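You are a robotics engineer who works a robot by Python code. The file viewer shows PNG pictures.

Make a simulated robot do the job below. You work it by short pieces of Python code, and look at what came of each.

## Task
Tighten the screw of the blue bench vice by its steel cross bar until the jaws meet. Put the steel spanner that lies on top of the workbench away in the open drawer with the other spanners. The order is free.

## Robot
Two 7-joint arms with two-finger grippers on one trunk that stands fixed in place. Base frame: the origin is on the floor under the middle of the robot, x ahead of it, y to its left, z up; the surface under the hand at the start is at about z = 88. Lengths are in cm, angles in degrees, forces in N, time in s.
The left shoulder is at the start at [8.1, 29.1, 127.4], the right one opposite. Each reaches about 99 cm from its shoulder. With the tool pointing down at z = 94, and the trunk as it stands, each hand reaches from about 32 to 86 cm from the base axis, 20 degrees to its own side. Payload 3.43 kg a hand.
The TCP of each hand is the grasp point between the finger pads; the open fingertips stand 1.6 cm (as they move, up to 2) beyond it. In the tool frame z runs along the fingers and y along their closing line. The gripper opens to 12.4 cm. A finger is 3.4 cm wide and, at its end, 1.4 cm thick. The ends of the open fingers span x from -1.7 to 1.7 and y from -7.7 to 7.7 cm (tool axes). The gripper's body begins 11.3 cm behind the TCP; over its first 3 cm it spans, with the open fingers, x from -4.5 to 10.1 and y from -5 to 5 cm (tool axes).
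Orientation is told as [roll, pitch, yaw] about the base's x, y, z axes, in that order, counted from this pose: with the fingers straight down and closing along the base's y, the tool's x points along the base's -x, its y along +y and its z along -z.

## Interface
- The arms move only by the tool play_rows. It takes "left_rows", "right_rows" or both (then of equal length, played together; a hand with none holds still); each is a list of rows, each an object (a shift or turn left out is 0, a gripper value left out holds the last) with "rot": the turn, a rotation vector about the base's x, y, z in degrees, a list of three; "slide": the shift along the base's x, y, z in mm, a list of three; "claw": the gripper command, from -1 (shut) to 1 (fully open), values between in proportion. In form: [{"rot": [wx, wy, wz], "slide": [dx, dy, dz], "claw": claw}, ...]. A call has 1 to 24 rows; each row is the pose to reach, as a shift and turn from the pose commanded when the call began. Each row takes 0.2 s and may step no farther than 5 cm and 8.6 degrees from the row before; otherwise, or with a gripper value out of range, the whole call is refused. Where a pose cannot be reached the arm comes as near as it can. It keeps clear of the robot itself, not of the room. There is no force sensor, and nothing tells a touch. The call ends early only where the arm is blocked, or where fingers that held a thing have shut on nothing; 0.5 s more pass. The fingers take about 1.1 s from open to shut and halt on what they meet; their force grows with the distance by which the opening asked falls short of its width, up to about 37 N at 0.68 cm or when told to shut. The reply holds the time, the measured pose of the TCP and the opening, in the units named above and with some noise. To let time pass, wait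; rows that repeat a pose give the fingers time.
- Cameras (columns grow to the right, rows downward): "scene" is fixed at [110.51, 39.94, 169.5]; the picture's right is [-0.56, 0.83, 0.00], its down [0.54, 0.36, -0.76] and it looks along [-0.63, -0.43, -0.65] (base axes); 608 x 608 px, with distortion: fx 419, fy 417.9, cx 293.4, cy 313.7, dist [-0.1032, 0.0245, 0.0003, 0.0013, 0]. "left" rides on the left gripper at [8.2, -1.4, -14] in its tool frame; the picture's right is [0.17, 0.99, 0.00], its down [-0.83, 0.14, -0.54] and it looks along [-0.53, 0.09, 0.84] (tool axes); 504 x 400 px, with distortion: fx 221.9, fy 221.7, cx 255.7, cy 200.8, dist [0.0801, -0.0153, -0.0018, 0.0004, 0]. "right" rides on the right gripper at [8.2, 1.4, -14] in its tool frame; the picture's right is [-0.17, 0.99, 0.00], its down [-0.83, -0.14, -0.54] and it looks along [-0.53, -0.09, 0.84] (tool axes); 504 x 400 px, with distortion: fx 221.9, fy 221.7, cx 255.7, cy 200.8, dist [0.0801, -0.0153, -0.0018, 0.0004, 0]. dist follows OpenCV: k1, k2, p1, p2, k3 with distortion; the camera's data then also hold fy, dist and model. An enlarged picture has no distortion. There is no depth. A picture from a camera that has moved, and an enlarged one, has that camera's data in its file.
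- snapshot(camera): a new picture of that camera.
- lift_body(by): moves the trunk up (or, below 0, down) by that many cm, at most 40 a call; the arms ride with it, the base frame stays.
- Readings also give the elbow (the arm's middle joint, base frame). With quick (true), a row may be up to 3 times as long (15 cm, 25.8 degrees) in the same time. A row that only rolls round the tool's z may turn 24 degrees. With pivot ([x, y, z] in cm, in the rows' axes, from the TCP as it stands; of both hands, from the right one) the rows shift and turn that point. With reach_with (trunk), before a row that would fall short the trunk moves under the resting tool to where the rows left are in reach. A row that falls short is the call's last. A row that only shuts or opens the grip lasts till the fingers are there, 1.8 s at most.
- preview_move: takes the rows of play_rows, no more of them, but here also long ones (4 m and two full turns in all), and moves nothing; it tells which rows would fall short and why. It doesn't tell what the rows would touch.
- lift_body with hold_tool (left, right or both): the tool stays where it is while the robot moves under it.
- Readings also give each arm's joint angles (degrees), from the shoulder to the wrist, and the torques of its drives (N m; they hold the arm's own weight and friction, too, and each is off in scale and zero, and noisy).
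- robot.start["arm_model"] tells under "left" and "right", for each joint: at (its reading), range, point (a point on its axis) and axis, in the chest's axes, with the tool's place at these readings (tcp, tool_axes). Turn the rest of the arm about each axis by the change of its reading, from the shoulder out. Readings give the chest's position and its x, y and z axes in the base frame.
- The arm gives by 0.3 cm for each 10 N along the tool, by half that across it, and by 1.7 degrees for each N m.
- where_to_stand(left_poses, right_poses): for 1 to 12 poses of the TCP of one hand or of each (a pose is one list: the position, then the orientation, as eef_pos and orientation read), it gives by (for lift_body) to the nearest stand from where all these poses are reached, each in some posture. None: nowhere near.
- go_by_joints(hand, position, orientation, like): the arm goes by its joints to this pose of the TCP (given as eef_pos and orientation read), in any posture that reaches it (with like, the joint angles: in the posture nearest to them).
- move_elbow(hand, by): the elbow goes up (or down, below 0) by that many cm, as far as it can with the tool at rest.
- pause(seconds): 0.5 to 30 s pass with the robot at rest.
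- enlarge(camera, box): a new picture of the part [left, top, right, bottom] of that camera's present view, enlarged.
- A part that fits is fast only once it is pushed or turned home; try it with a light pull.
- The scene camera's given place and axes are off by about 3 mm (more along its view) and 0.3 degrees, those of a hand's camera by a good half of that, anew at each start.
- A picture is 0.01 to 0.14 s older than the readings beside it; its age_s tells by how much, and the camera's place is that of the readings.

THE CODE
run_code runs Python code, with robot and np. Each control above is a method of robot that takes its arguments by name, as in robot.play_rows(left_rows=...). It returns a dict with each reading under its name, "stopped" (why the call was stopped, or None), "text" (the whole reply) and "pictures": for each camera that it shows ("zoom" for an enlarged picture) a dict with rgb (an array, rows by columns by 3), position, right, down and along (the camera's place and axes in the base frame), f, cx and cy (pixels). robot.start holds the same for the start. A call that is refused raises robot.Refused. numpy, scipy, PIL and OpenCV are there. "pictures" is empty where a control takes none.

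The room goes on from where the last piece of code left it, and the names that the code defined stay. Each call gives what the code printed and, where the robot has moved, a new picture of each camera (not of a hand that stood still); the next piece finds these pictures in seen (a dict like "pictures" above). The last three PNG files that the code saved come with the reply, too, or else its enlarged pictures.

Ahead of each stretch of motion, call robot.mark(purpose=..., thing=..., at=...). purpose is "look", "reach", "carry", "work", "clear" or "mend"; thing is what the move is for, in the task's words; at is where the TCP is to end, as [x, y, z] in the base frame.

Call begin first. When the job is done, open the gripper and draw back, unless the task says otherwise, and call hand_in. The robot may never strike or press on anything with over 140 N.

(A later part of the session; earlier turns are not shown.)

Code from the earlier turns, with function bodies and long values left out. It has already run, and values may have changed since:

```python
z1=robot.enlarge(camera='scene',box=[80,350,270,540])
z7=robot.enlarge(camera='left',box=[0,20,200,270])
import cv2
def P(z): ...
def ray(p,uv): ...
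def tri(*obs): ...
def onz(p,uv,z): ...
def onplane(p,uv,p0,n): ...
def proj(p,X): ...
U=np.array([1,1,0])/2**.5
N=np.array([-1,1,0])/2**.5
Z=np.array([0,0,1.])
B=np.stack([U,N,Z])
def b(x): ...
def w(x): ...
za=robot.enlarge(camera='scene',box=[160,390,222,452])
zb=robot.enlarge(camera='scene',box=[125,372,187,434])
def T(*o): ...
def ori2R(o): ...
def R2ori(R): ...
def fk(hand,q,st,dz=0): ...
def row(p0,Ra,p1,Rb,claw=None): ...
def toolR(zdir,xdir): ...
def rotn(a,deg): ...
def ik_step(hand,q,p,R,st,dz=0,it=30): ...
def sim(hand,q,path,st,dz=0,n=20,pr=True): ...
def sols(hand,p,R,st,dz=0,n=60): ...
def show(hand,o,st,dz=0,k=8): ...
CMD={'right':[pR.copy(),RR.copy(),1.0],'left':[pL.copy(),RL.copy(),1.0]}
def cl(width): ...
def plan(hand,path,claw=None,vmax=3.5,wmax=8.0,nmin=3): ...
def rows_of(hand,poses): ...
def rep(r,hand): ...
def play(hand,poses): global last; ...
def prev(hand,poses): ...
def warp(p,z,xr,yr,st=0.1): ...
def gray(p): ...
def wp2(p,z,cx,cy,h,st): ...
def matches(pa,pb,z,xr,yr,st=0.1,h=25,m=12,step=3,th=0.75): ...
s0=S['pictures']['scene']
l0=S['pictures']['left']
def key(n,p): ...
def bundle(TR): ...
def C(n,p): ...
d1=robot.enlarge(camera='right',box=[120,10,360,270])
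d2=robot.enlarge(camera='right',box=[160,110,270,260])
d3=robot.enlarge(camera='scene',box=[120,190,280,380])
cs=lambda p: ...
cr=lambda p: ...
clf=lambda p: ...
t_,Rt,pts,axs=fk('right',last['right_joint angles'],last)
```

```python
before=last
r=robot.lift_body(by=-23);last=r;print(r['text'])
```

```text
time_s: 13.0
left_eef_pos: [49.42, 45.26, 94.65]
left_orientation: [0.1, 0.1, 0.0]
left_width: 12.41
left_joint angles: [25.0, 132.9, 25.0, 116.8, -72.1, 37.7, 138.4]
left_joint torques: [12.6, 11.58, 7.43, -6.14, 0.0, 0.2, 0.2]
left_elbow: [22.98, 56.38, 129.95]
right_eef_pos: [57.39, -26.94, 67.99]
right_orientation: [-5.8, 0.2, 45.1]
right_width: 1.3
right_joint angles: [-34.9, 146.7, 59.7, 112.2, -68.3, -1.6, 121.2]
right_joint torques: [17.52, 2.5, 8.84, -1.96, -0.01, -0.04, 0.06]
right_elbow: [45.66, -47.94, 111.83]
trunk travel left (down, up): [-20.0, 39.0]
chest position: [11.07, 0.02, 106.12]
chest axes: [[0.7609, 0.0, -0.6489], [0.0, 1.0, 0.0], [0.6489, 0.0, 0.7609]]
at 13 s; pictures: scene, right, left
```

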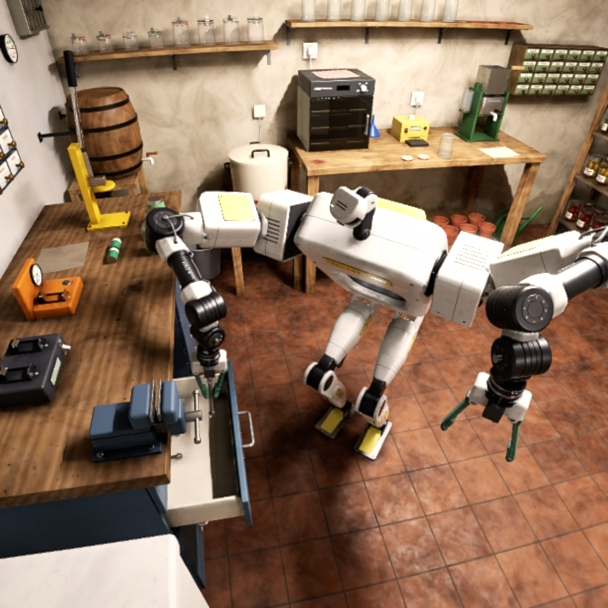

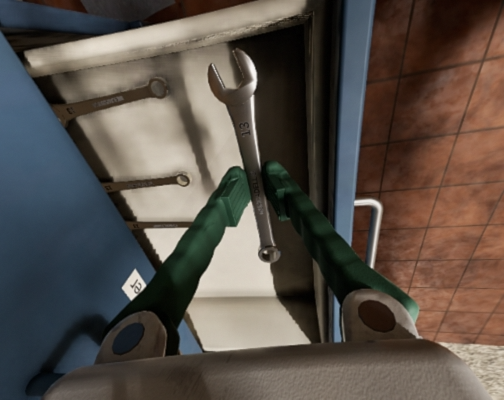

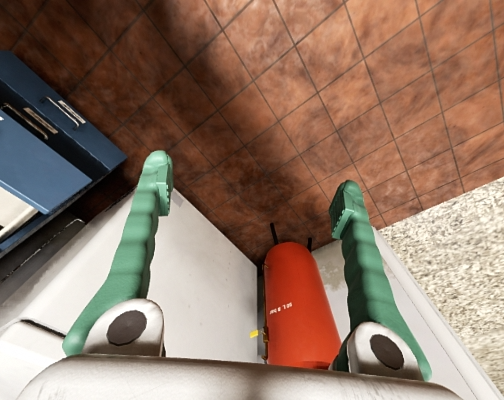

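```python
CMD['right'][0]=CMD['right'][0]+[0,0,-23];CMD['left'][0]=CMD['left'][0]+[0,0,-23]
f0=seen['right']
f1=robot.enlarge(camera='right',box=[110,150,220,240])
f2=robot.enlarge(camera='right',box=[220,0,380,120])
for tl in (-8,-10,-12):
    ps=plan('right',[(w([22.2,-62.3,63]),ori2R([tl+1,0,45])),(w([22.5,-64,56.3]),ori2R([tl,0,45]))],vmax=2.2)
    prev('right',ps)
sim('right',last['right_joint angles'],[(w([22.5,-64,56.3]),ori2R([-10,0,45]))],last)
```

```text
8 every row is in reach
8 every row is in reach
8 every row is in reach
[-55. 147.  67.  96. -67. -16. 108.] err 0.0 elbow [ -1. -66. 101.] w5 [ 23. -61.  88.] w6 [ 23. -60.  80.]
at 13 s; pictures: scene, 061_zoom.png, 062_zoom.png
```

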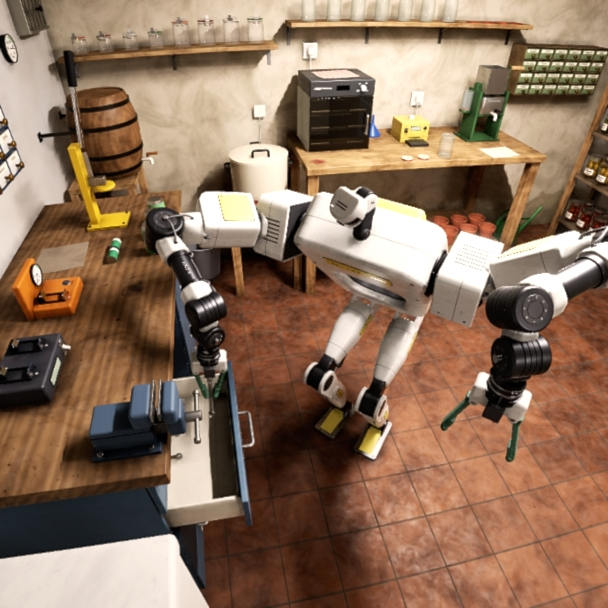

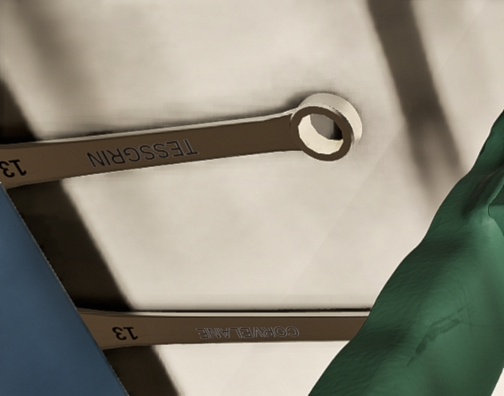

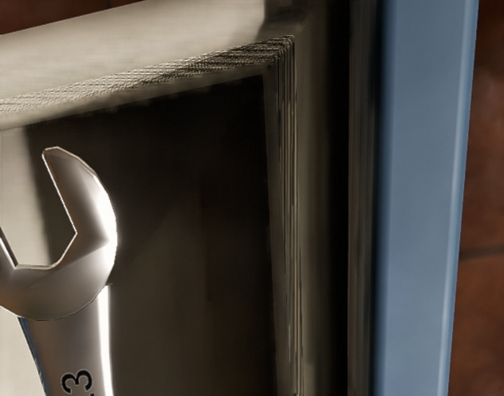

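```python
print('ring2 top',T((cr(f1),(323,132)),(cr(d2),(267,54))),T((cr(f1),(323,132)),(cs(za),(170,428))))
print('ring2 w', [np.linalg.norm(onz(cr(f1),(292,132),z)-onz(cr(f1),(355,132),z)).round(2) for z in (54,55,56)])
def cyl(c,a,r,h):
    e1=np.cross(a,[0.3,0.5,0.8]);e1/=np.linalg.norm(e1);e2=np.cross(a,e1);th=np.linspace(0,6.283,24)
    return np.array([c+a*s+r*(np.cos(t)*e1+np.sin(t)*e2) for s in np.linspace(-h,h,9) for t in th])
def dbench(X):
    X=X@B.T;dn=np.maximum(X[:,1]+67.9,0);dz=np.maximum(np.maximum(X[:,2]-87.75,83.6-X[:,2]),0);return np.hypot(dn,dz).min()
for n_,tl in [(-64,-10),(-63.5,-12),(-64,-13),(-64.5,-14),(-64.5,-16)]:
    Rx=ori2R([tl,0,45]);p=w([22.5,n_,56.3])
    q=sim('right',last['right_joint angles'],[(p,Rx)],last);_,_,pts,axs=fk('right',q,last)
    fa=pts[4]-pts[3];L=np.linalg.norm(fa)
    print(n_,tl,'m5 %.1f m6 %.1f fore %.1f elbow %.1f'%(dbench(cyl(pts[4],axs[4],3.9,5.3)),dbench(cyl(pts[5],axs[5],3.9,5.3)),dbench(cyl(pts[3]+fa/2,fa/L,4.2,L/2)),dbench(cyl(pts[3],axs[3],5.5,6.5))),'knuckle',b(p+Rx@[0,5.5,-10]))
```

```text
ring2 top (array([ 26.05, -72.24,  55.1 ]), array([0.02, 0.02])) (array([ 26.21, -72.33,  54.75]), array([0.11, 0.11]))
ring2 w [np.float64(2.21), np.float64(2.13), np.float64(2.05)]
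[-55. 147.  67.  96. -67. -16. 108.] err 0.0 elbow [ -1. -66. 101.] w5 [ 23. -61.  88.] w6 [ 23. -60.  80.]
-64 -10 m5 1.2 m6 3.5 fore 2.8 elbow 4.7 knuckle [ 22.5  -56.85  65.19]
[-57. 147.  70.  97. -71. -21. 110.] err 0.0 elbow [ -1. -66.  99.] w5 [ 23. -59.  88.] w6 [ 23. -58.  80.]
-63.5 -12 m5 2.2 m6 4.7 fore 3.3 elbow 3.4 knuckle [ 22.5  -56.04  64.94]
[-57. 147.  71.  97. -72. -22. 109.] err 0.0 elbow [ -1. -66.  99.] w5 [ 23. -60.  88.] w6 [ 23. -58.  80.]
-64 -13 m5 2.1 m6 4.6 fore 3.2 elbow 3.3 knuckle [ 22.5  -56.39  64.81]
[-58. 147.  71.  97. -72. -23. 109.] err 0.0 elbow [ -1. -66.  99.] w5 [ 24. -60.  88.] w6 [ 23. -59.  80.]
-64.5 -14 m5 2.1 m6 4.6 fore 3.1 elbow 3.2 knuckle [ 22.5  -56.74  64.67]
[-60. 147.  75.  97. -75. -27. 110.] err 0.0 elbow [ -1. -66.  98.] w5 [ 24. -59.  88.] w6 [ 23. -58.  80.]
-64.5 -16 m5 2.6 m6 5.4 fore 3.1 elbow 1.8 knuckle [ 22.5  -56.46  64.4 ]
at 13 s; pictures: none, as the robot has not moved
```

```python
Rd=ori2R([-11.5,0,45]);pd_=w([22.5,-63.3,56.3])
ps=plan('right',[(w([22.2,-62,63]),ori2R([-10,0,45])),(pd_,Rd)],vmax=2.0)
t=prev('right',ps)
if 'short' not in t:
    robot.mark(purpose='carry',thing='steel spanner',at=[float(x) for x in pd_])
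    r=play('right',ps)
    h1=robot.enlarge(camera='scene',box=[150,300,290,460])
    h2=robot.enlarge(camera='right',box=[160,30,340,280])
```

```text
8 every row is in reach
t 15.0 stopped None pos [60.75, -28.92, 56.45] bench [ 22.51 -63.41  56.45] ori [-11.6, 0.1, 44.9] w 1.3
   q [-57.3, 146.6, 71.3, 97.5, -71.8, -20.4, 109.6] tau [17.88, -1.36, 9.03, 0.22, 0.04, -0.1, 0.13] chest [11.18, -0.1, 106.01] err [ 0.08 -0.07  0.15]
at 15 s; pictures: scene, right, 069_zoom.png, 070_zoom.png
```

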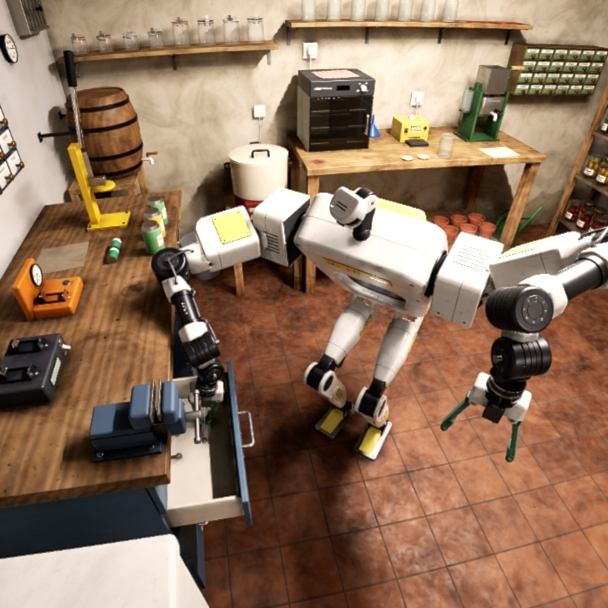

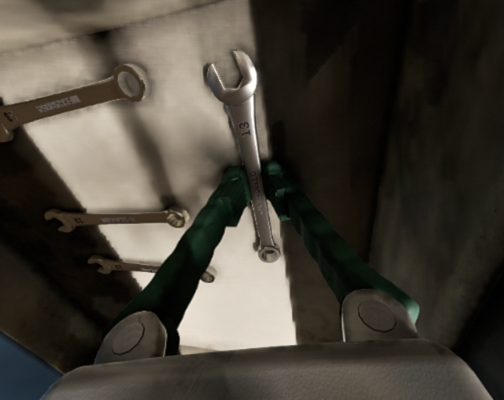

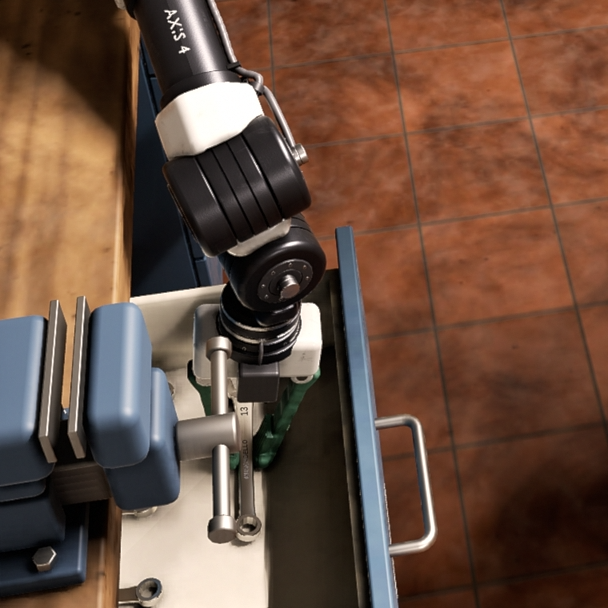

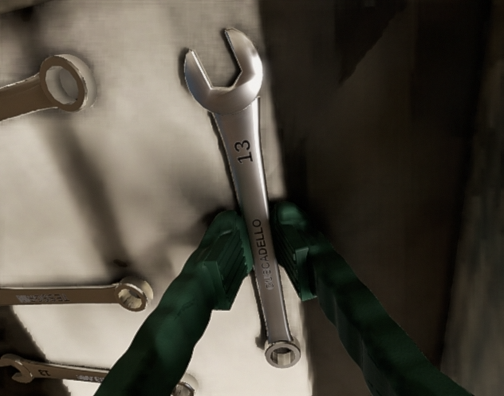

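```python
pe=w([19.5,-58.5,70]);Re=ori2R([-5,0,45])
ps=[(pd_,Rd,cl(2.8))]+plan('right',[(w([22.4,-62,62.5]),ori2R([-10.5,0,45])),(pe,Re)],vmax=3.0)
t=prev('right',ps)
if 'short' not in t:
    robot.mark(purpose='clear',thing='steel spanner',at=[float(x) for x in pe+[0,0,23]])
    r=play('right',ps);CMD['right'][2]=cl(2.8)
```

```text
8 every row is in reach
t 17.5 stopped None pos [55.34, -27.63, 70.1] bench [ 19.59 -58.67  70.1 ] ori [-5.0, 0.0, 45.1] w 2.78
   q [-34.9, 142.4, 64.8, 117.2, -73.0, -1.3, 122.4] tau [16.42, 2.94, 9.29, -1.88, -0.09, 0.3, -0.01] chest [11.22, -0.13, 105.97] err [ 0.19 -0.05  0.1 ]
at 18 s; pictures: scene, right
```

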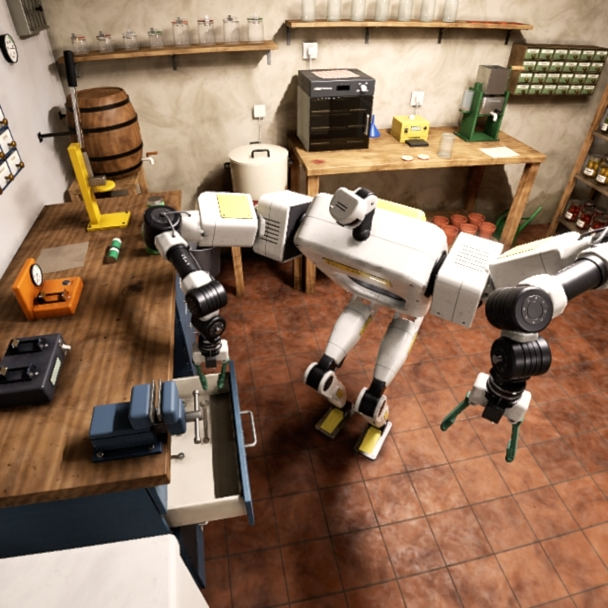

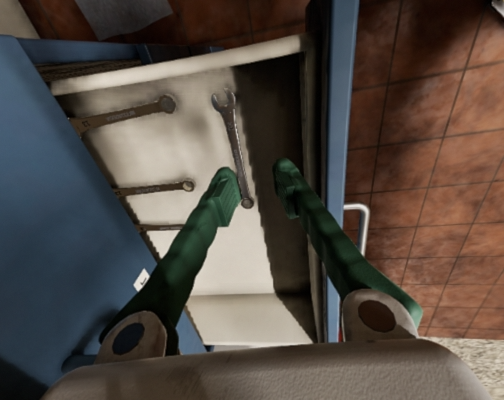

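```python
r=robot.lift_body(by=23);last=r;print(r['text'])
CMD['right'][0]=CMD['right'][0]+[0,0,23];CMD['left'][0]=CMD['left'][0]+[0,0,23]
k1=robot.enlarge(camera='scene',box=[80,350,270,540])
def shift(pa,pb,box,m=25):
    a=gray(pa)[box[1]:box[3],box[0]:box[2]];c=gray(pb)[box[1]-m:box[3]+m,box[0]-m:box[2]+m]
    R=cv2.matchTemplate(c,a,cv2.TM_CCOEFF_NORMED);j,i=np.unravel_index(R.argmax(),R.shape);return i-m,j-m,R.max()
s_=shift(z1,k1,[505,430,560,550]);print(s_,b(onz(k1,(532+s_[0],465+s_[1]),66.8))-b(onz(z1,(532,465),66.8)))
```

```text
time_s: 20.9
left_eef_pos: [49.33, 45.09, 117.6]
left_orientation: [-0.1, -0.2, 0.1]
left_width: 12.41
left_joint angles: [8.1, 138.5, 24.0, 108.5, -67.5, 39.7, 136.3]
left_joint torques: [15.99, 11.13, 7.55, -6.01, -0.22, 0.3, 0.23]
left_elbow: [21.5, 53.55, 153.95]
right_eef_pos: [55.29, -27.65, 92.91]
right_orientation: [-5.1, 0.1, 45.1]
right_width: 2.78
right_joint angles: [-42.9, 146.9, 58.4, 108.0, -67.5, 3.5, 117.1]
right_joint torques: [18.03, 1.44, 9.0, -2.23, -0.13, 0.21, 0.05]
right_elbow: [40.62, -47.96, 136.24]
trunk travel left (down, up): [-43.0, 16.0]
chest position: [6.25, -0.08, 128.38]
chest axes: [[0.8748, 0.0, -0.4845], [0.0, 1.0, 0.0001], [0.4845, -0.0001, 0.8748]]
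(np.int64(8), np.int64(-1), np.float32(0.9755492)) [0.04 0.66 0.  ]
at 21 s; pictures: scene, right, left, 076_zoom.png
```

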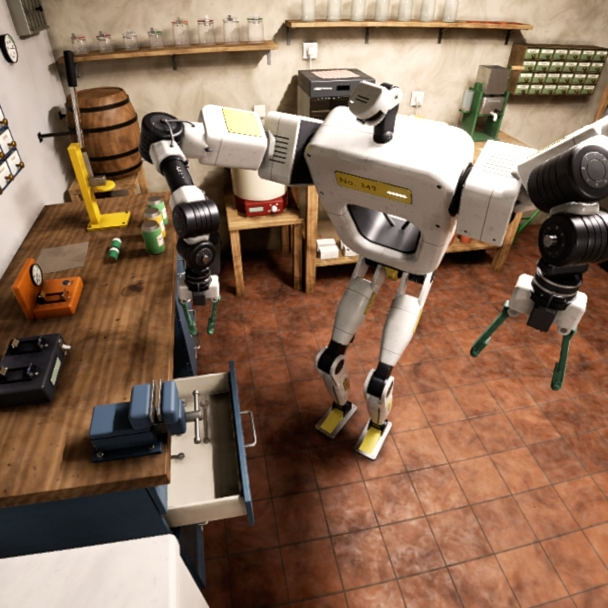

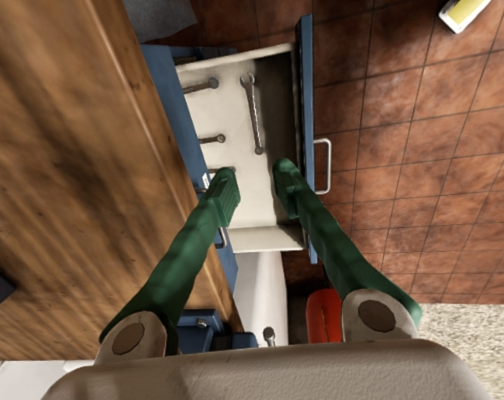

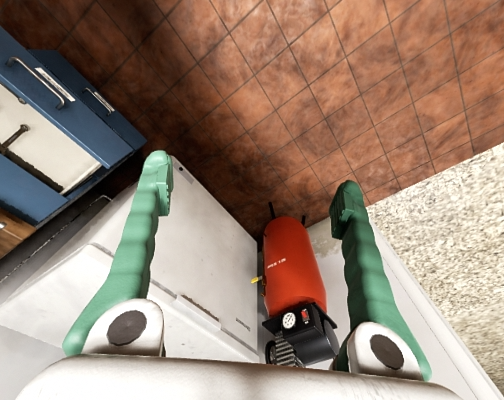

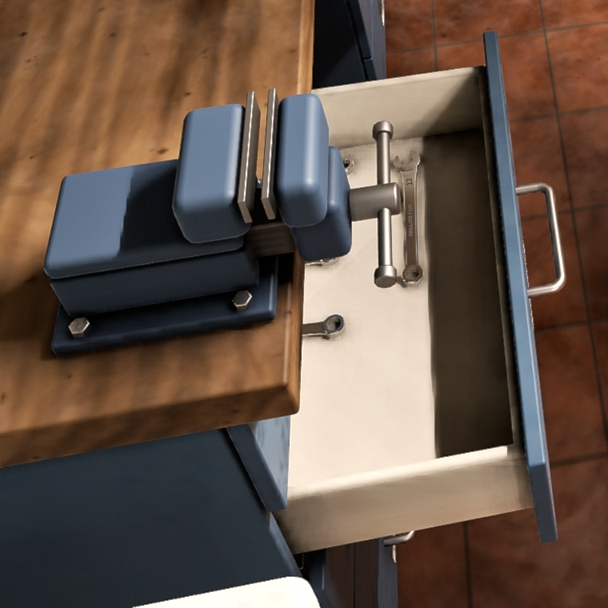

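```python
HUB=w([48.17,-60.67,91.98]);RB=3.75
Rv=toolR(-N,-U);print(R2ori(Rv))
ppre=HUB+RB*U+8*N
for seed in ([70,24,-78,85,20,-3,138],[80,24,-95,85,32,-6,152],[90,22,-110,85,42,-10,166]):
    ql,e=ik_step('left',seed,ppre,Rv,last,it=80);print('pre',ql,e)
    q0=np.array(last['left_joint angles'])
    print([fk('left',q0+(ql-q0)*s,last)[0].round().tolist() for s in np.linspace(0,1,9)])
    path=[(HUB+0.4*N+rotn(-N,a)@(RB*U),rotn(-N,a)@Rv) for a in (0,90,180,270,320,340,360)]
    sim('left',ql,path,last)
```

```text
[-90.  -0.  45.]
pre [ 72.46  24.09 -76.62  77.82  17.71   2.64 141.62] 0.002921819915678233
[[49.0, 45.0, 117.0], [52.0, 51.0, 115.0], [55.0, 56.0, 110.0], [58.0, 57.0, 103.0], [62.0, 53.0, 96.0], [67.0, 44.0, 90.0], [71.0, 31.0, 87.0], [74.0, 16.0, 88.0], [74.0, -1.0, 92.0]]
[ 77.  12. -76.  61.  15.   7. 143.] err 0.0 elbow [ 50.  -2. 102.] w5 [ 51. -28.  93.] w6 [ 52. -36.  92.]
[  92.   14. -106.   69.   33.  -10.   73.] err 0.0 elbow [ 54.  -5. 110.] w5 [ 49. -28.  95.] w6 [ 48. -36.  96.]
[ 101.    3. -137.   63.   49.  -24.    2.] err 0.0 elbow [ 51. -11. 113.] w5 [ 48. -28.  92.] w6 [ 44. -36.  92.]
[  97.   -1. -146.   48.   52.  -22.  -75.] err 0.0 elbow [ 49. -11. 111.] w5 [ 51. -28.  89.] w6 [ 48. -36.  88.]
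[  99.    1. -147.   47.   51.  -21. -122.] err 0.0 elbow [ 50. -11. 112.] w5 [ 54. -28.  90.] w6 [ 51. -36.  90.]
[ 101.    1. -147.   49.   51.  -21. -142.] err 0.0 elbow [ 51. -11. 113.] w5 [ 54. -28.  92.] w6 [ 52. -36.  91.]
[ 103.    2. -147.   52.   51.  -22. -163.] err 0.0 elbow [ 52. -11. 114.] w5 [ 55. -28.  93.] w6 [ 52. -36.  92.]
pre [ 82.16  24.62 -95.15  76.57  30.07  -1.13 152.91] 0.005960795668686396
[[49.0, 45.0, 117.0], [52.0, 52.0, 115.0], [55.0, 57.0, 109.0], [58.0, 58.0, 102.0], [62.0, 53.0, 94.0], [67.0, 44.0, 88.0], [72.0, 30.0, 86.0], [74.0, 15.0, 87.0], [74.0, -1.0, 92.0]]
[ 84.  13. -93.  59.  27.   3. 157.] err 0.0 elbow [ 52.  -3. 105.] w5 [ 51. -28.  92.] w6 [ 52. -36.  92.]
[ 100.   10. -123.   68.   42.  -16.   86.] err 0.0 elbow [ 54.  -7. 114.] w5 [ 50. -28.  96.] w6 [ 48. -36.  96.]
[ 104.   -1. -146.   62.   52.  -30.   10.] err 0.0 elbow [ 50. -13. 115.] w5 [ 48. -29.  93.] w6 [ 44. -36.  92.]
[  97.   -1. -146.   48.   52.  -22.  -75.] err 0.0 elbow [ 49. -11. 111.] w5 [ 51. -28.  89.] w6 [ 48. -36.  88.]
[  99.    1. -147.   47.   51.  -21. -122.] err 0.0 elbow [ 50. -11. 112.] w5 [ 54. -28.  90.] w6 [ 51. -36.  90.]
[ 101.    1. -147.   49.   51.  -21. -142.] err 0.0 elbow [ 51. -11. 113.] w5 [ 54. -28.  92.] w6 [ 52. -36.  91.]
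[ 103.    2. -147.   52.   51.  -22. -163.] err 0.0 elbow [ 52. -11. 114.] w5 [ 55. -28.  93.] w6 [ 52. -36.  92.]
pre [  90.89   22.6  -112.27   74.92   40.58   -6.42  163.09] 9.046127179074266e-05
[[49.0, 45.0, 117.0], [52.0, 53.0, 114.0], [55.0, 59.0, 108.0], [58.0, 59.0, 100.0], [63.0, 54.0, 92.0], [68.0, 43.0, 86.0], [72.0, 29.0, 84.0], [75.0, 14.0, 87.0], [74.0, -1.0, 92.0]]
[  90.   11. -109.   57.   36.   -2.  169.] err 0.0 elbow [ 53.  -5. 108.] w5 [ 52. -28.  92.] w6 [ 52. -36.  92.]
[ 107.    5. -139.   66.   48.  -24.   97.] err 0.0 elbow [ 53. -10. 117.] w5 [ 51. -28.  96.] w6 [ 48. -36.  96.]
[ 104.   -1. -146.   62.   52.  -30.   10.] err 0.0 elbow [ 50. -13. 115.] w5 [ 48. -29.  93.] w6 [ 44. -36.  92.]
[  97.   -1. -146.   48.   52.  -23.  -75.] err 0.0 elbow [ 49. -11. 111.] w5 [ 51. -28.  89.] w6 [ 48. -36.  88.]
[  99.    1. -146.   47.   51.  -21. -122.] err 0.0 elbow [ 50. -11. 112.] w5 [ 54. -28.  90.] w6 [ 51. -36.  90.]
[ 101.    1. -147.   49.   51.  -21. -142.] err 0.0 elbow [ 51. -11. 113.] w5 [ 54. -28.  92.] w6 [ 52. -36.  91.]
[ 103.    2. -147.   52.   51.  -22. -163.] err 0.0 elbow [ 52. -11. 114.] w5 [ 55. -28.  93.] w6 [ 52. -36.  92.]
at 21 s; pictures: none, as the robot has not moved
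```

```python
robot.mark(purpose='reach',thing='steel cross bar of the blue bench vice',at=[float(x) for x in HUB+RB*U+0.3*N])
try:
    r=robot.go_by_joints(hand='left',position=[float(x) for x in ppre],orientation=[-90,0,45],like=[76,24,-84,77,22,1,146]);last=r;print(r['text'])
    CMD['left'][0]=ppre.copy();CMD['left'][1]=Rv.copy()
    v1=robot.enlarge(camera='left',box=[150,60,370,240])
    v2=robot.enlarge(camera='scene',box=[160,380,262,482])
except robot.Refused as e:print(e)
```

```text
time_s: 27.7
left_eef_pos: [74.0, -0.49, 91.94]
left_orientation: [-89.9, -0.2, 45.2]
left_width: 12.41
left_joint angles: [73.0, 24.2, -77.9, 78.0, 18.6, 1.9, 142.0]
left_joint torques: [22.06, -1.41, 8.62, 5.13, 1.74, 1.07, 0.23]
left_elbow: [33.86, 41.93, 101.8]
right_eef_pos: [55.27, -27.71, 92.96]
right_orientation: [-5.1, 0.0, 45.1]
right_width: 2.78
right_joint angles: [-42.9, 146.9, 58.4, 108.1, -67.5, 3.5, 117.1]
right_joint torques: [17.95, 3.01, 8.35, -2.68, 0.05, 0.07, 0.06]
right_elbow: [40.74, -47.8, 136.24]
trunk travel left (down, up): [-43.0, 16.0]
chest position: [6.25, -0.06, 128.43]
chest axes: [[0.8751, -0.0001, -0.484], [0.0, 1.0, -0.0001], [0.484, 0.0, 0.8751]]
at 28 s; pictures: scene, left, 079_zoom.png, 080_zoom.png
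```

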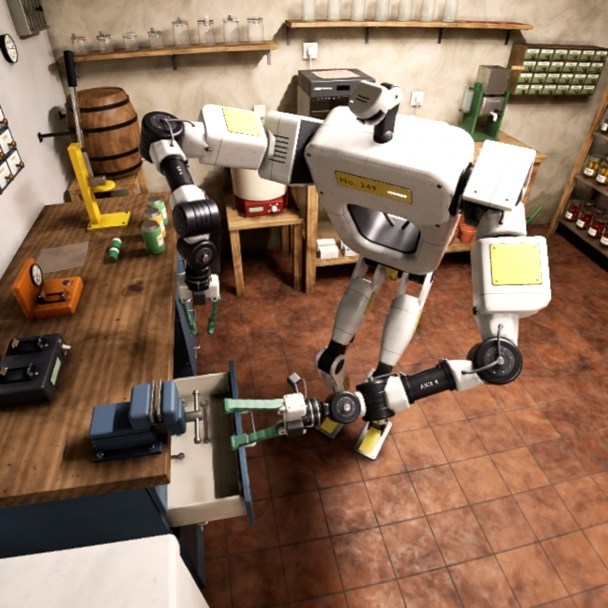

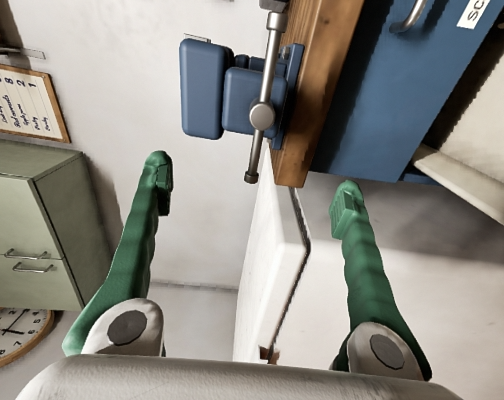

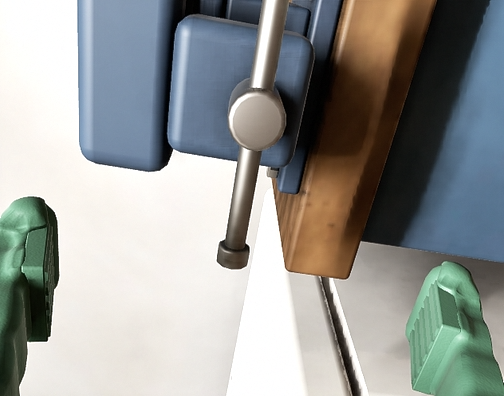

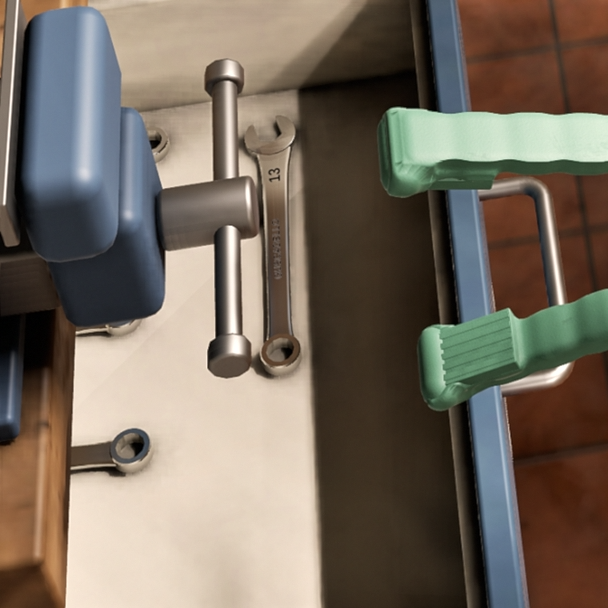

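```python
v0=seen['left'];print(v0['position'],b(v0['position']),b(ppre+Rv@[8.2,-1.4,-14]))
print('hub face',T((clf(v1),(257.5,122)),(cs(za),(403,243))))
print('knobB',T((clf(v1),(233,255)),(cs(za),(367,488))))
print('knobA',T((clf(v0),(277,22)),(cs(za),(358.5,31))))
for uv in [(231,122),(285,122),(257.5,94),(257.5,150)]:print(b(onplane(clf(v1),uv,w([0,-59.55,0]),N)))
print('tips',b(onplane(clf(v1),(40,198),ppre-1.3*N,N)),b(onplane(clf(v1),(443,262),ppre-1.3*N,N)))
print('bench top z',b(onplane(clf(v1),(286,270),w([0,-68,0]),N)))
def gpose(a,adv=0): return (HUB+(0.3-adv)*N+rotn(-N,a)@(RB*U),rotn(-N,a)@Rv)
for A in (320,340,360):
    prev('left',[(*gpose(a),None) for a in np.linspace(0,A,24)])
```

```text
[58.14  3.4  93.31] [ 43.52 -38.71  93.31] [ 43.72 -38.67  93.38]
hub face (array([ 48.11, -59.78,  91.84]), array([0.05, 0.05]))
knobB (array([ 54.65, -60.7 ,  91.87]), array([0., 0.]))
knobA (array([ 41.55, -60.7 ,  91.88]), array([0.07, 0.07]))
[ 48.19 -59.55  92.93]
[ 47.84 -59.55  90.79]
[ 46.99 -59.55  92.07]
[ 49.11 -59.55  91.68]
tips [ 50.23 -53.97  98.68] [ 50.35 -53.97  85.13]
bench top z [ 58.86 -68.    87.76]
24 left hand would fall short: row 14, 15, 16, 17, 18, 19, 20 (row 14: the arm would meet the robot's body; short by 0.2 cm and 86.0 degrees; another posture of the arm reaches the last pose; with reach_with the robot looks for a place from which the rows are in reach)
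24 left hand would fall short: row 14, 15, 16, 17, 18, 19 (row 14: the arm would meet the robot's body; short by 0.2 cm and 74.0 degrees; another posture of the arm reaches the last pose; with reach_with the robot looks for a place from which the rows are in reach)
24 left hand would fall short: row 13, 14, 15, 16, 17, 18 (row 13: the arm would meet the robot's body; short by 0.2 cm and 79.0 degrees; another posture of the arm reaches the last pose; with reach_with the robot looks for a place from which the rows are in reach)
at 28 s; pictures: scene
```

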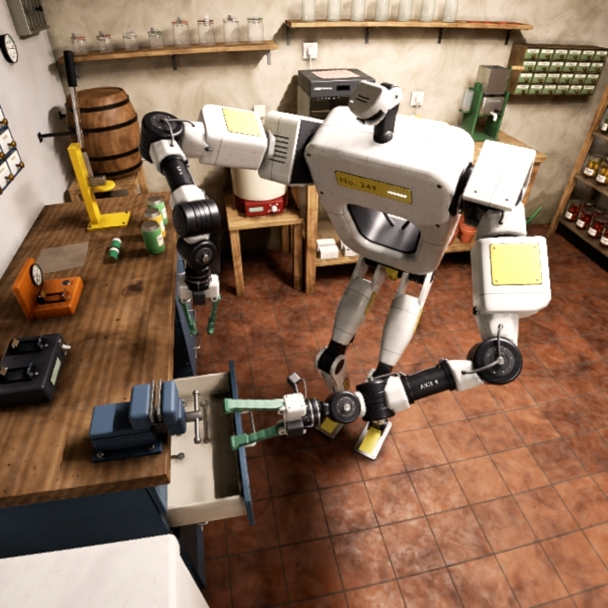

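```python
HUB=w([48.12,-60.68,91.9])
def rows_of(hand,poses):
    p0,Ra,_=CMD[hand];out=[];pv=np.zeros(3)
    for p,R,c in poses:
        r=row(p0,Ra,p,R,c);v=np.array(r['rot']);nv=np.linalg.norm(v)
        ax=v/nv if nv>1e-3 else (pv/np.linalg.norm(pv) if np.linalg.norm(pv)>0 else Z)
        v=min([v+k*360*ax for k in (-1,0,1)],key=lambda x:np.linalg.norm(x-pv));pv=v
        r['rot']=[float(x) for x in v];out.append(r)
    return out
for A in (300,320,340,360):
    prev('left',[(*gpose(a),None) for a in np.linspace(0,A,24)])
```

```text
24 every row is in reach
24 every row is in reach
24 every row is in reach
24 every row is in reach
at 28 s; pictures: scene
```

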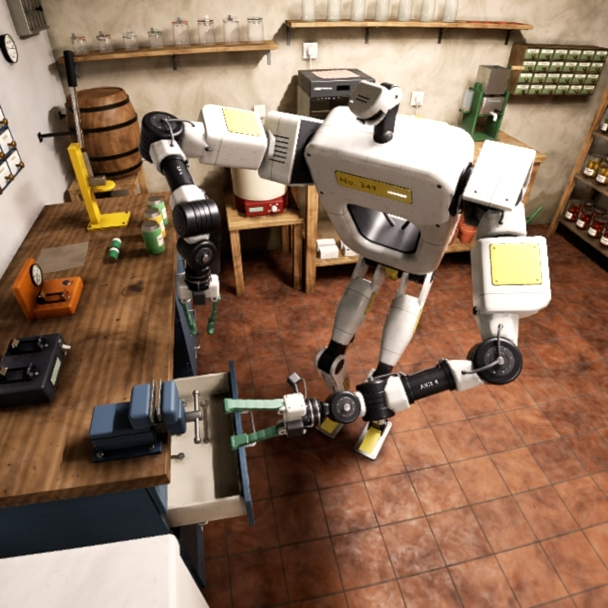

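```python
def gpose(a,adv=0): return (HUB+(0.2-adv)*N+rotn(-N,a)@(RB*U),rotn(-N,a)@Rv)
pg,Rg_=gpose(0)
robot.mark(purpose='reach',thing='steel cross bar of the blue bench vice',at=[float(x) for x in pg])
ps=plan('left',[(pg,Rg_)],claw=cl(3.2),vmax=1.7)
ps.append((pg,Rg_,-1))
r=play('left',ps)
a1=robot.enlarge(camera='scene',box=[140,365,242,467])
j0=robot.enlarge(camera='scene',box=[125,372,187,434])
```

```text
t 30.4 stopped None pos [79.41, -6.21, 91.86] bench [ 51.76 -60.54  91.86] ori [-90.2, -0.2, 44.9] w 0.31
   q [76.6, 11.6, -75.3, 59.9, 15.3, 7.5, 142.7] tau [23.69, -3.14, 6.53, 4.93, 1.19, 0.8, 0.19] chest [6.25, -0.08, 128.43] err [-0.03 -0.12 -0.04]
at 30 s; pictures: scene, left, 092_zoom.png, 093_zoom.png
```

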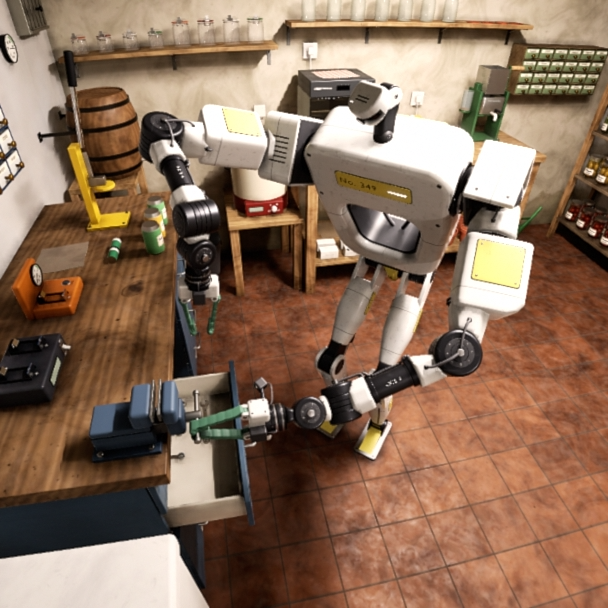

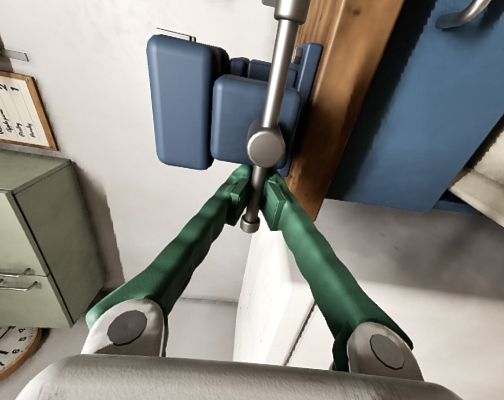

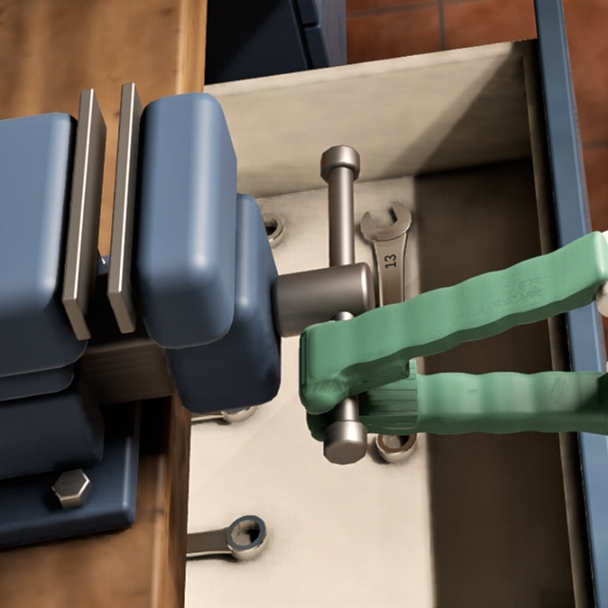

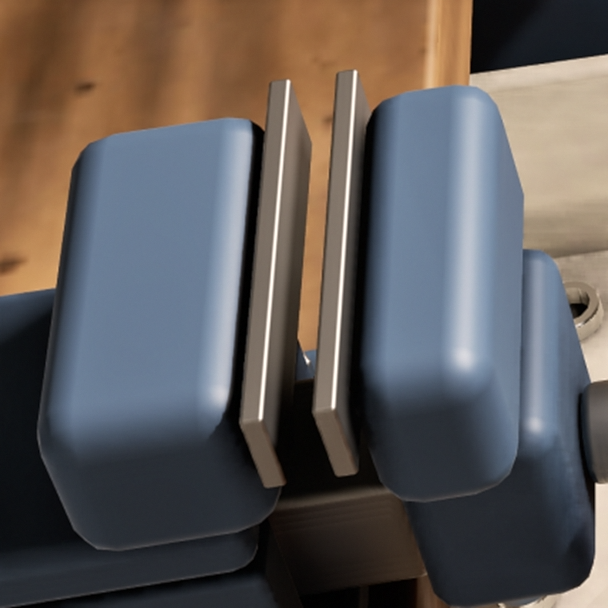

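```python
def angles(a0,a1,step=8.4,ramp=2.0):
    for n in range(2,200):
        v=np.minimum(1,np.minimum(np.arange(n)+1,n-np.arange(n))/ramp);A=a0+(a1-a0)*np.cumsum(v)/v.sum()
        if np.abs(np.diff(np.r_[a0,A])).max()<=step:return A
def jawpos(p):
    # column of the bright edge of each jaw plate, along several rows
    g=gray(p);out=[]
    a=gray(zb)[110:370,385:470];c=g[105:392,320:480]
    R=cv2.matchTemplate(c,a,cv2.TM_CCOEFF_NORMED);j,i=np.unravel_index(R.argmax(),R.shape);sx=i-65
    for y in range(150,390,20):
        x0=int(356-(y-71)*22/338+sx);s=g[y,x0-7:x0+8];k=s.argmax();ww=np.maximum(s-s.max()*0.85,0);xm=x0-7+(ww@np.arange(15))/ww.sum()
        out.append(b(onz(cs(p),(xm,y),99.4))[1])
    return np.median(out),np.std(out)
J0=jawpos(j0);print(J0,jawpos(zb))
G0=b(onz(cs(zb),(313,411),99.4))[1]-b(onz(cs(zb),(261.5,420),99.4))[1];print('gap0',G0)
robot.mark(purpose='work',thing='steel cross bar of the blue bench vice',at=[float(x) for x in gpose(90,0.12)[0]])
r=play('left',[(*gpose(a,a/360*0.5),None) for a in angles(0,90)])
a1=robot.enlarge(camera='scene',box=[140,355,252,467])
j1=robot.enlarge(camera='scene',box=[125,372,187,434]);J1=jawpos(j1);print(J1,'moved',J0[0]-J1[0])
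```

```text
(np.float64(-67.32377643719474), np.float64(0.002173917257901364)) (np.float64(-67.32380300745679), np.float64(0.0021527010822000436))
gap0 1.0733622835431902
t 33.2 stopped None pos [76.89, -9.14, 95.68] bench [ 47.91 -60.83  95.68] ori [-139.5, -89.8, 94.6] w 0.31
   q [92.3, 13.0, -106.2, 68.5, 33.1, -9.5, 73.6] tau [24.35, 0.23, 8.03, 0.85, 1.32, -0.21, 0.22] chest [6.36, -0.08, 128.34] err [ 0.01 -0.31  0.03]
(np.float64(-67.4747600918827), np.float64(0.0015144405162055318)) moved 0.1509836546879626
at 33 s; pictures: scene, left, 096_zoom.png, 097_zoom.png
```

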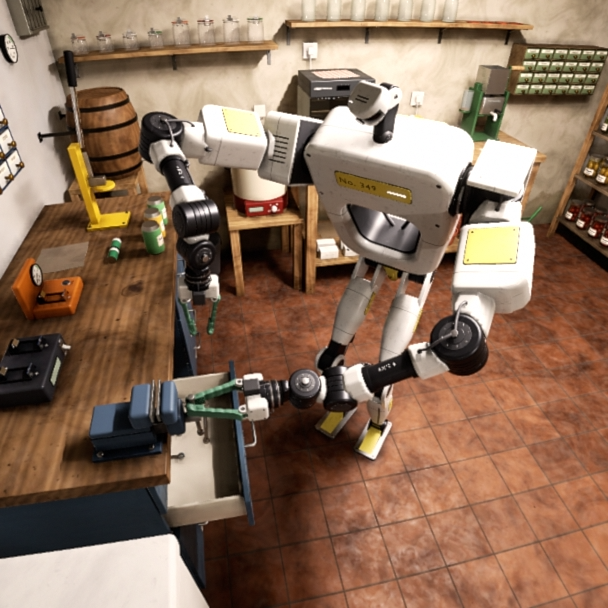

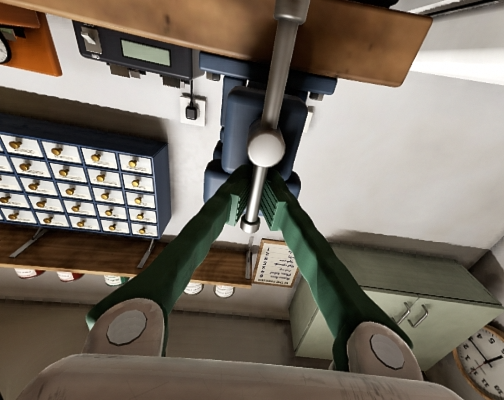

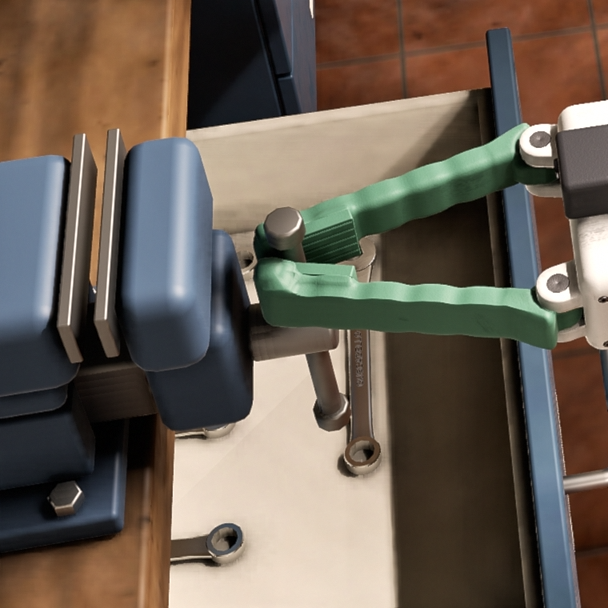

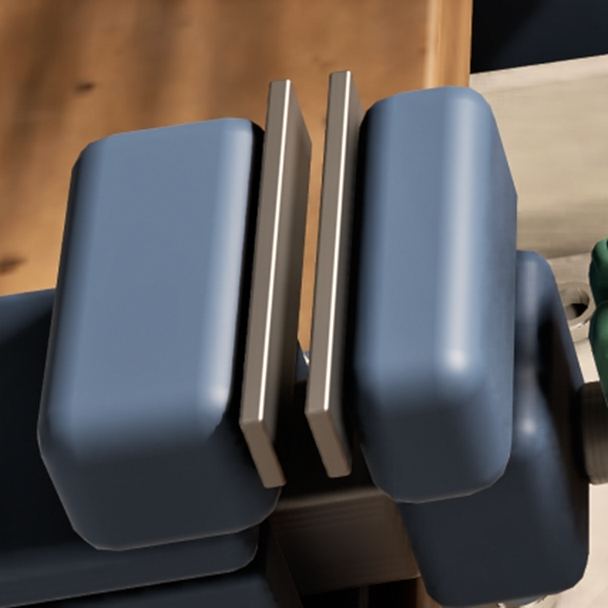

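```python
PITCH=0.6
ps=[(*gpose(a,a/360*PITCH),None) for a in np.r_[angles(90,270),angles(270,360)]]
t=prev('left',ps)
if 'short' not in t:
    robot.mark(purpose='work',thing='steel cross bar of the blue bench vice',at=[float(x) for x in ps[-1][0]])
    n1=len(angles(90,270));print(n1)
    r=play('left',ps[:n1])
    if not r['stopped'] and 'short' not in prev('left',ps[n1:]):
        r=play('left',ps[n1:])
    print(r['text'])
a1=robot.enlarge(camera='scene',box=[140,355,252,467])
j1=robot.enlarge(camera='scene',box=[125,372,187,434]);J1=jawpos(j1);print(J1,'moved',J0[0]-J1[0])
```

```text
35 every row is in reach
23
t 38.4 stopped None pos [77.17, -9.2, 88.2] bench [ 48.06 -61.07  88.2 ] ori [82.8, 89.9, -142.2] w 0.27
   q [91.4, 2.9, -126.6, 48.4, 45.5, -10.3, -88.9] tau [25.55, -1.96, 5.75, -2.0, 1.98, -0.08, 0.24] chest [6.33, -0.03, 128.34] err [ 0.06 -0.14  0.05]
12 every row is in reach
t 41.2 stopped None pos [79.93, -6.56, 91.97] bench [ 51.88 -61.16  91.97] ori [-89.9, 0.1, 45.2] w 0.27
   q [100.1, 3.6, -137.7, 51.0, 47.2, -16.1, -168.0] tau [25.43, 0.96, 4.53, -2.52, 1.48, -0.35, -0.04] chest [6.32, -0.07, 128.32] err [ 0.06 -0.05  0.07]
time_s: 41.2
left_eef_pos: [79.93, -6.56, 91.97]
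left_orientation: [-89.9, 0.1, 45.2]
left_width: 0.27
left_joint angles: [100.1, 3.6, -137.7, 51.0, 47.2, -16.1, -168.0]
left_joint torques: [25.43, 0.96, 4.53, -2.52, 1.48, -0.35, -0.04]
left_elbow: [43.89, 29.23, 112.64]
right_eef_pos: [55.27, -27.76, 92.94]
right_orientation: [-5.1, 0.0, 45.1]
right_width: 2.78
right_joint angles: [-42.8, 146.9, 58.4, 108.1, -67.6, 3.5, 117.2]
right_joint torques: [17.97, 2.38, 9.14, -2.56, -0.07, 0.13, 0.08]
right_elbow: [40.58, -47.78, 136.39]
left joints allow a turn about the tool's z of: [10.0, -360.0]
trunk travel left (down, up): [-43.0, 16.0]
chest position: [6.32, -0.07, 128.32]
chest axes: [[0.8748, 0.0003, -0.4845], [0.0, 1.0, 0.0005], [0.4845, -0.0004, 0.8748]]
(np.float64(-67.93112877252963), np.float64(0.0025389499219523734)) moved 0.6073523353348946
at 41 s; pictures: scene, left, 103_zoom.png, 104_zoom.png
```

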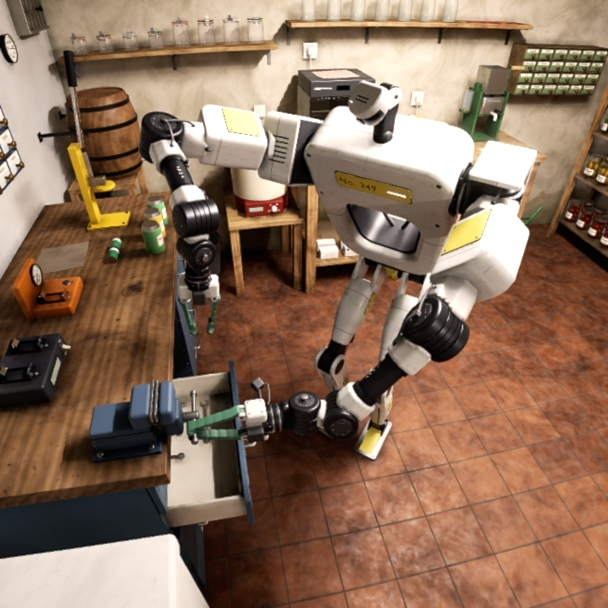

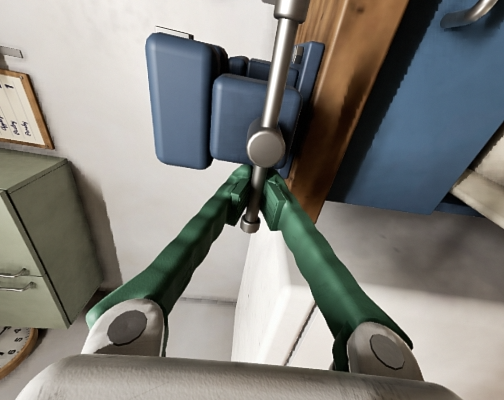

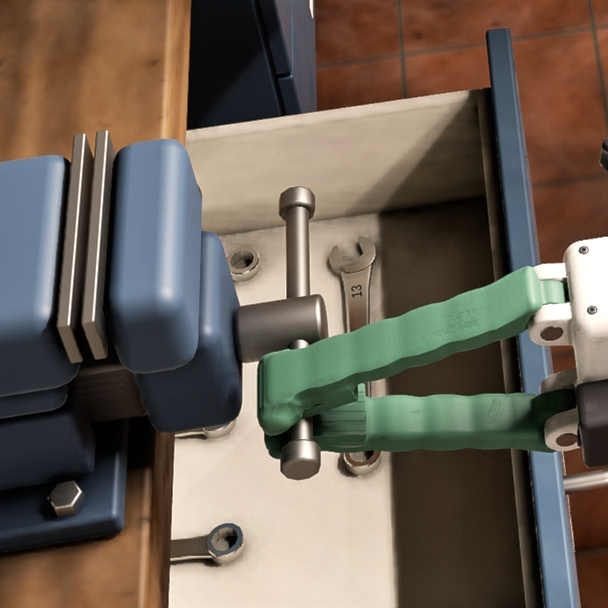

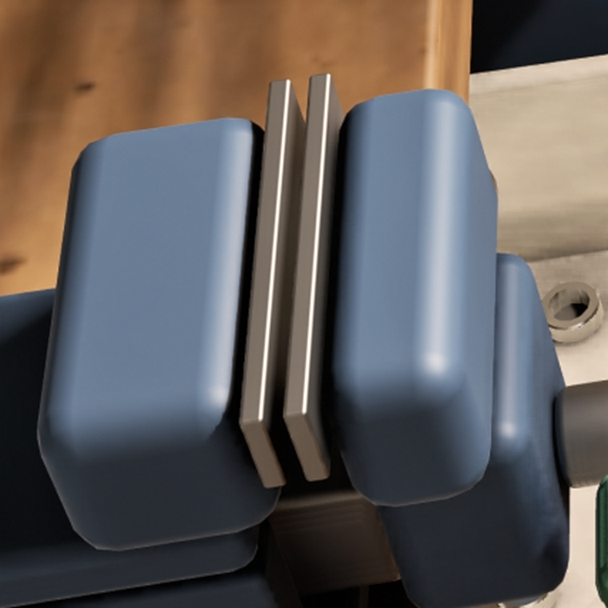

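```python
pg,Rg_=gpose(0,0.6);pb=pg+3.7*N
ps=[(pg,Rg_,cl(3.2))]+[(pg+s*3.7*N,Rg_,cl(3.2)) for s in (0.3,0.75,1.0)]+[(pb,rotn(-N,a)@Rv,cl(3.2)) for a in angles(360,0,step=23.5)]
t=prev('left',ps)
if 'short' not in t:
    robot.mark(purpose='reach',thing='steel cross bar of the blue bench vice',at=[float(x) for x in pg])
    r=play('left',ps);print(r['text'])
a1=robot.enlarge(camera='scene',box=[140,355,252,467])
v3=robot.enlarge(camera='left',box=[140,0,390,240])
```

```text
21 every row is in reach
t 46.3 stopped None pos [77.24, -3.88, 91.84] bench [ 51.87 -57.36  91.84] ori [-90.1, -0.1, 45.2] w 3.19
   q [56.2, 1.5, -24.9, 67.2, -22.4, 3.2, 102.1] tau [21.83, -5.87, 2.65, 9.62, 0.32, 1.61, 0.32] chest [6.4, 0.02, 128.4] err [-0.01  0.02 -0.06]
time_s: 46.3
left_eef_pos: [77.24, -3.88, 91.84]
left_orientation: [-90.1, -0.1, 45.2]
left_width: 3.19
left_joint angles: [56.2, 1.5, -24.9, 67.2, -22.4, 3.2, 102.1]
left_joint torques: [21.83, -5.87, 2.65, 9.62, 0.32, 1.61, 0.32]
left_elbow: [28.55, 28.77, 94.56]
right_eef_pos: [55.28, -27.71, 92.95]
right_orientation: [-5.1, 0.1, 45.1]
right_width: 2.78
right_joint angles: [-42.8, 146.9, 58.3, 108.1, -67.5, 3.5, 117.2]
right_joint torques: [18.14, 2.14, 8.94, -2.37, -0.04, 0.12, 0.02]
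right_elbow: [40.58, -47.78, 136.39]
left joints allow a turn about the tool's z of: [360.0, -90.0]
trunk travel left (down, up): [-43.0, 16.0]
chest position: [6.4, 0.02, 128.4]
chest axes: [[0.8751, 0.0, -0.484], [0.0, 1.0, 0.0], [0.484, 0.0, 0.8751]]
at 46 s; pictures: scene, left, 108_zoom.png, 109_zoom.png
```

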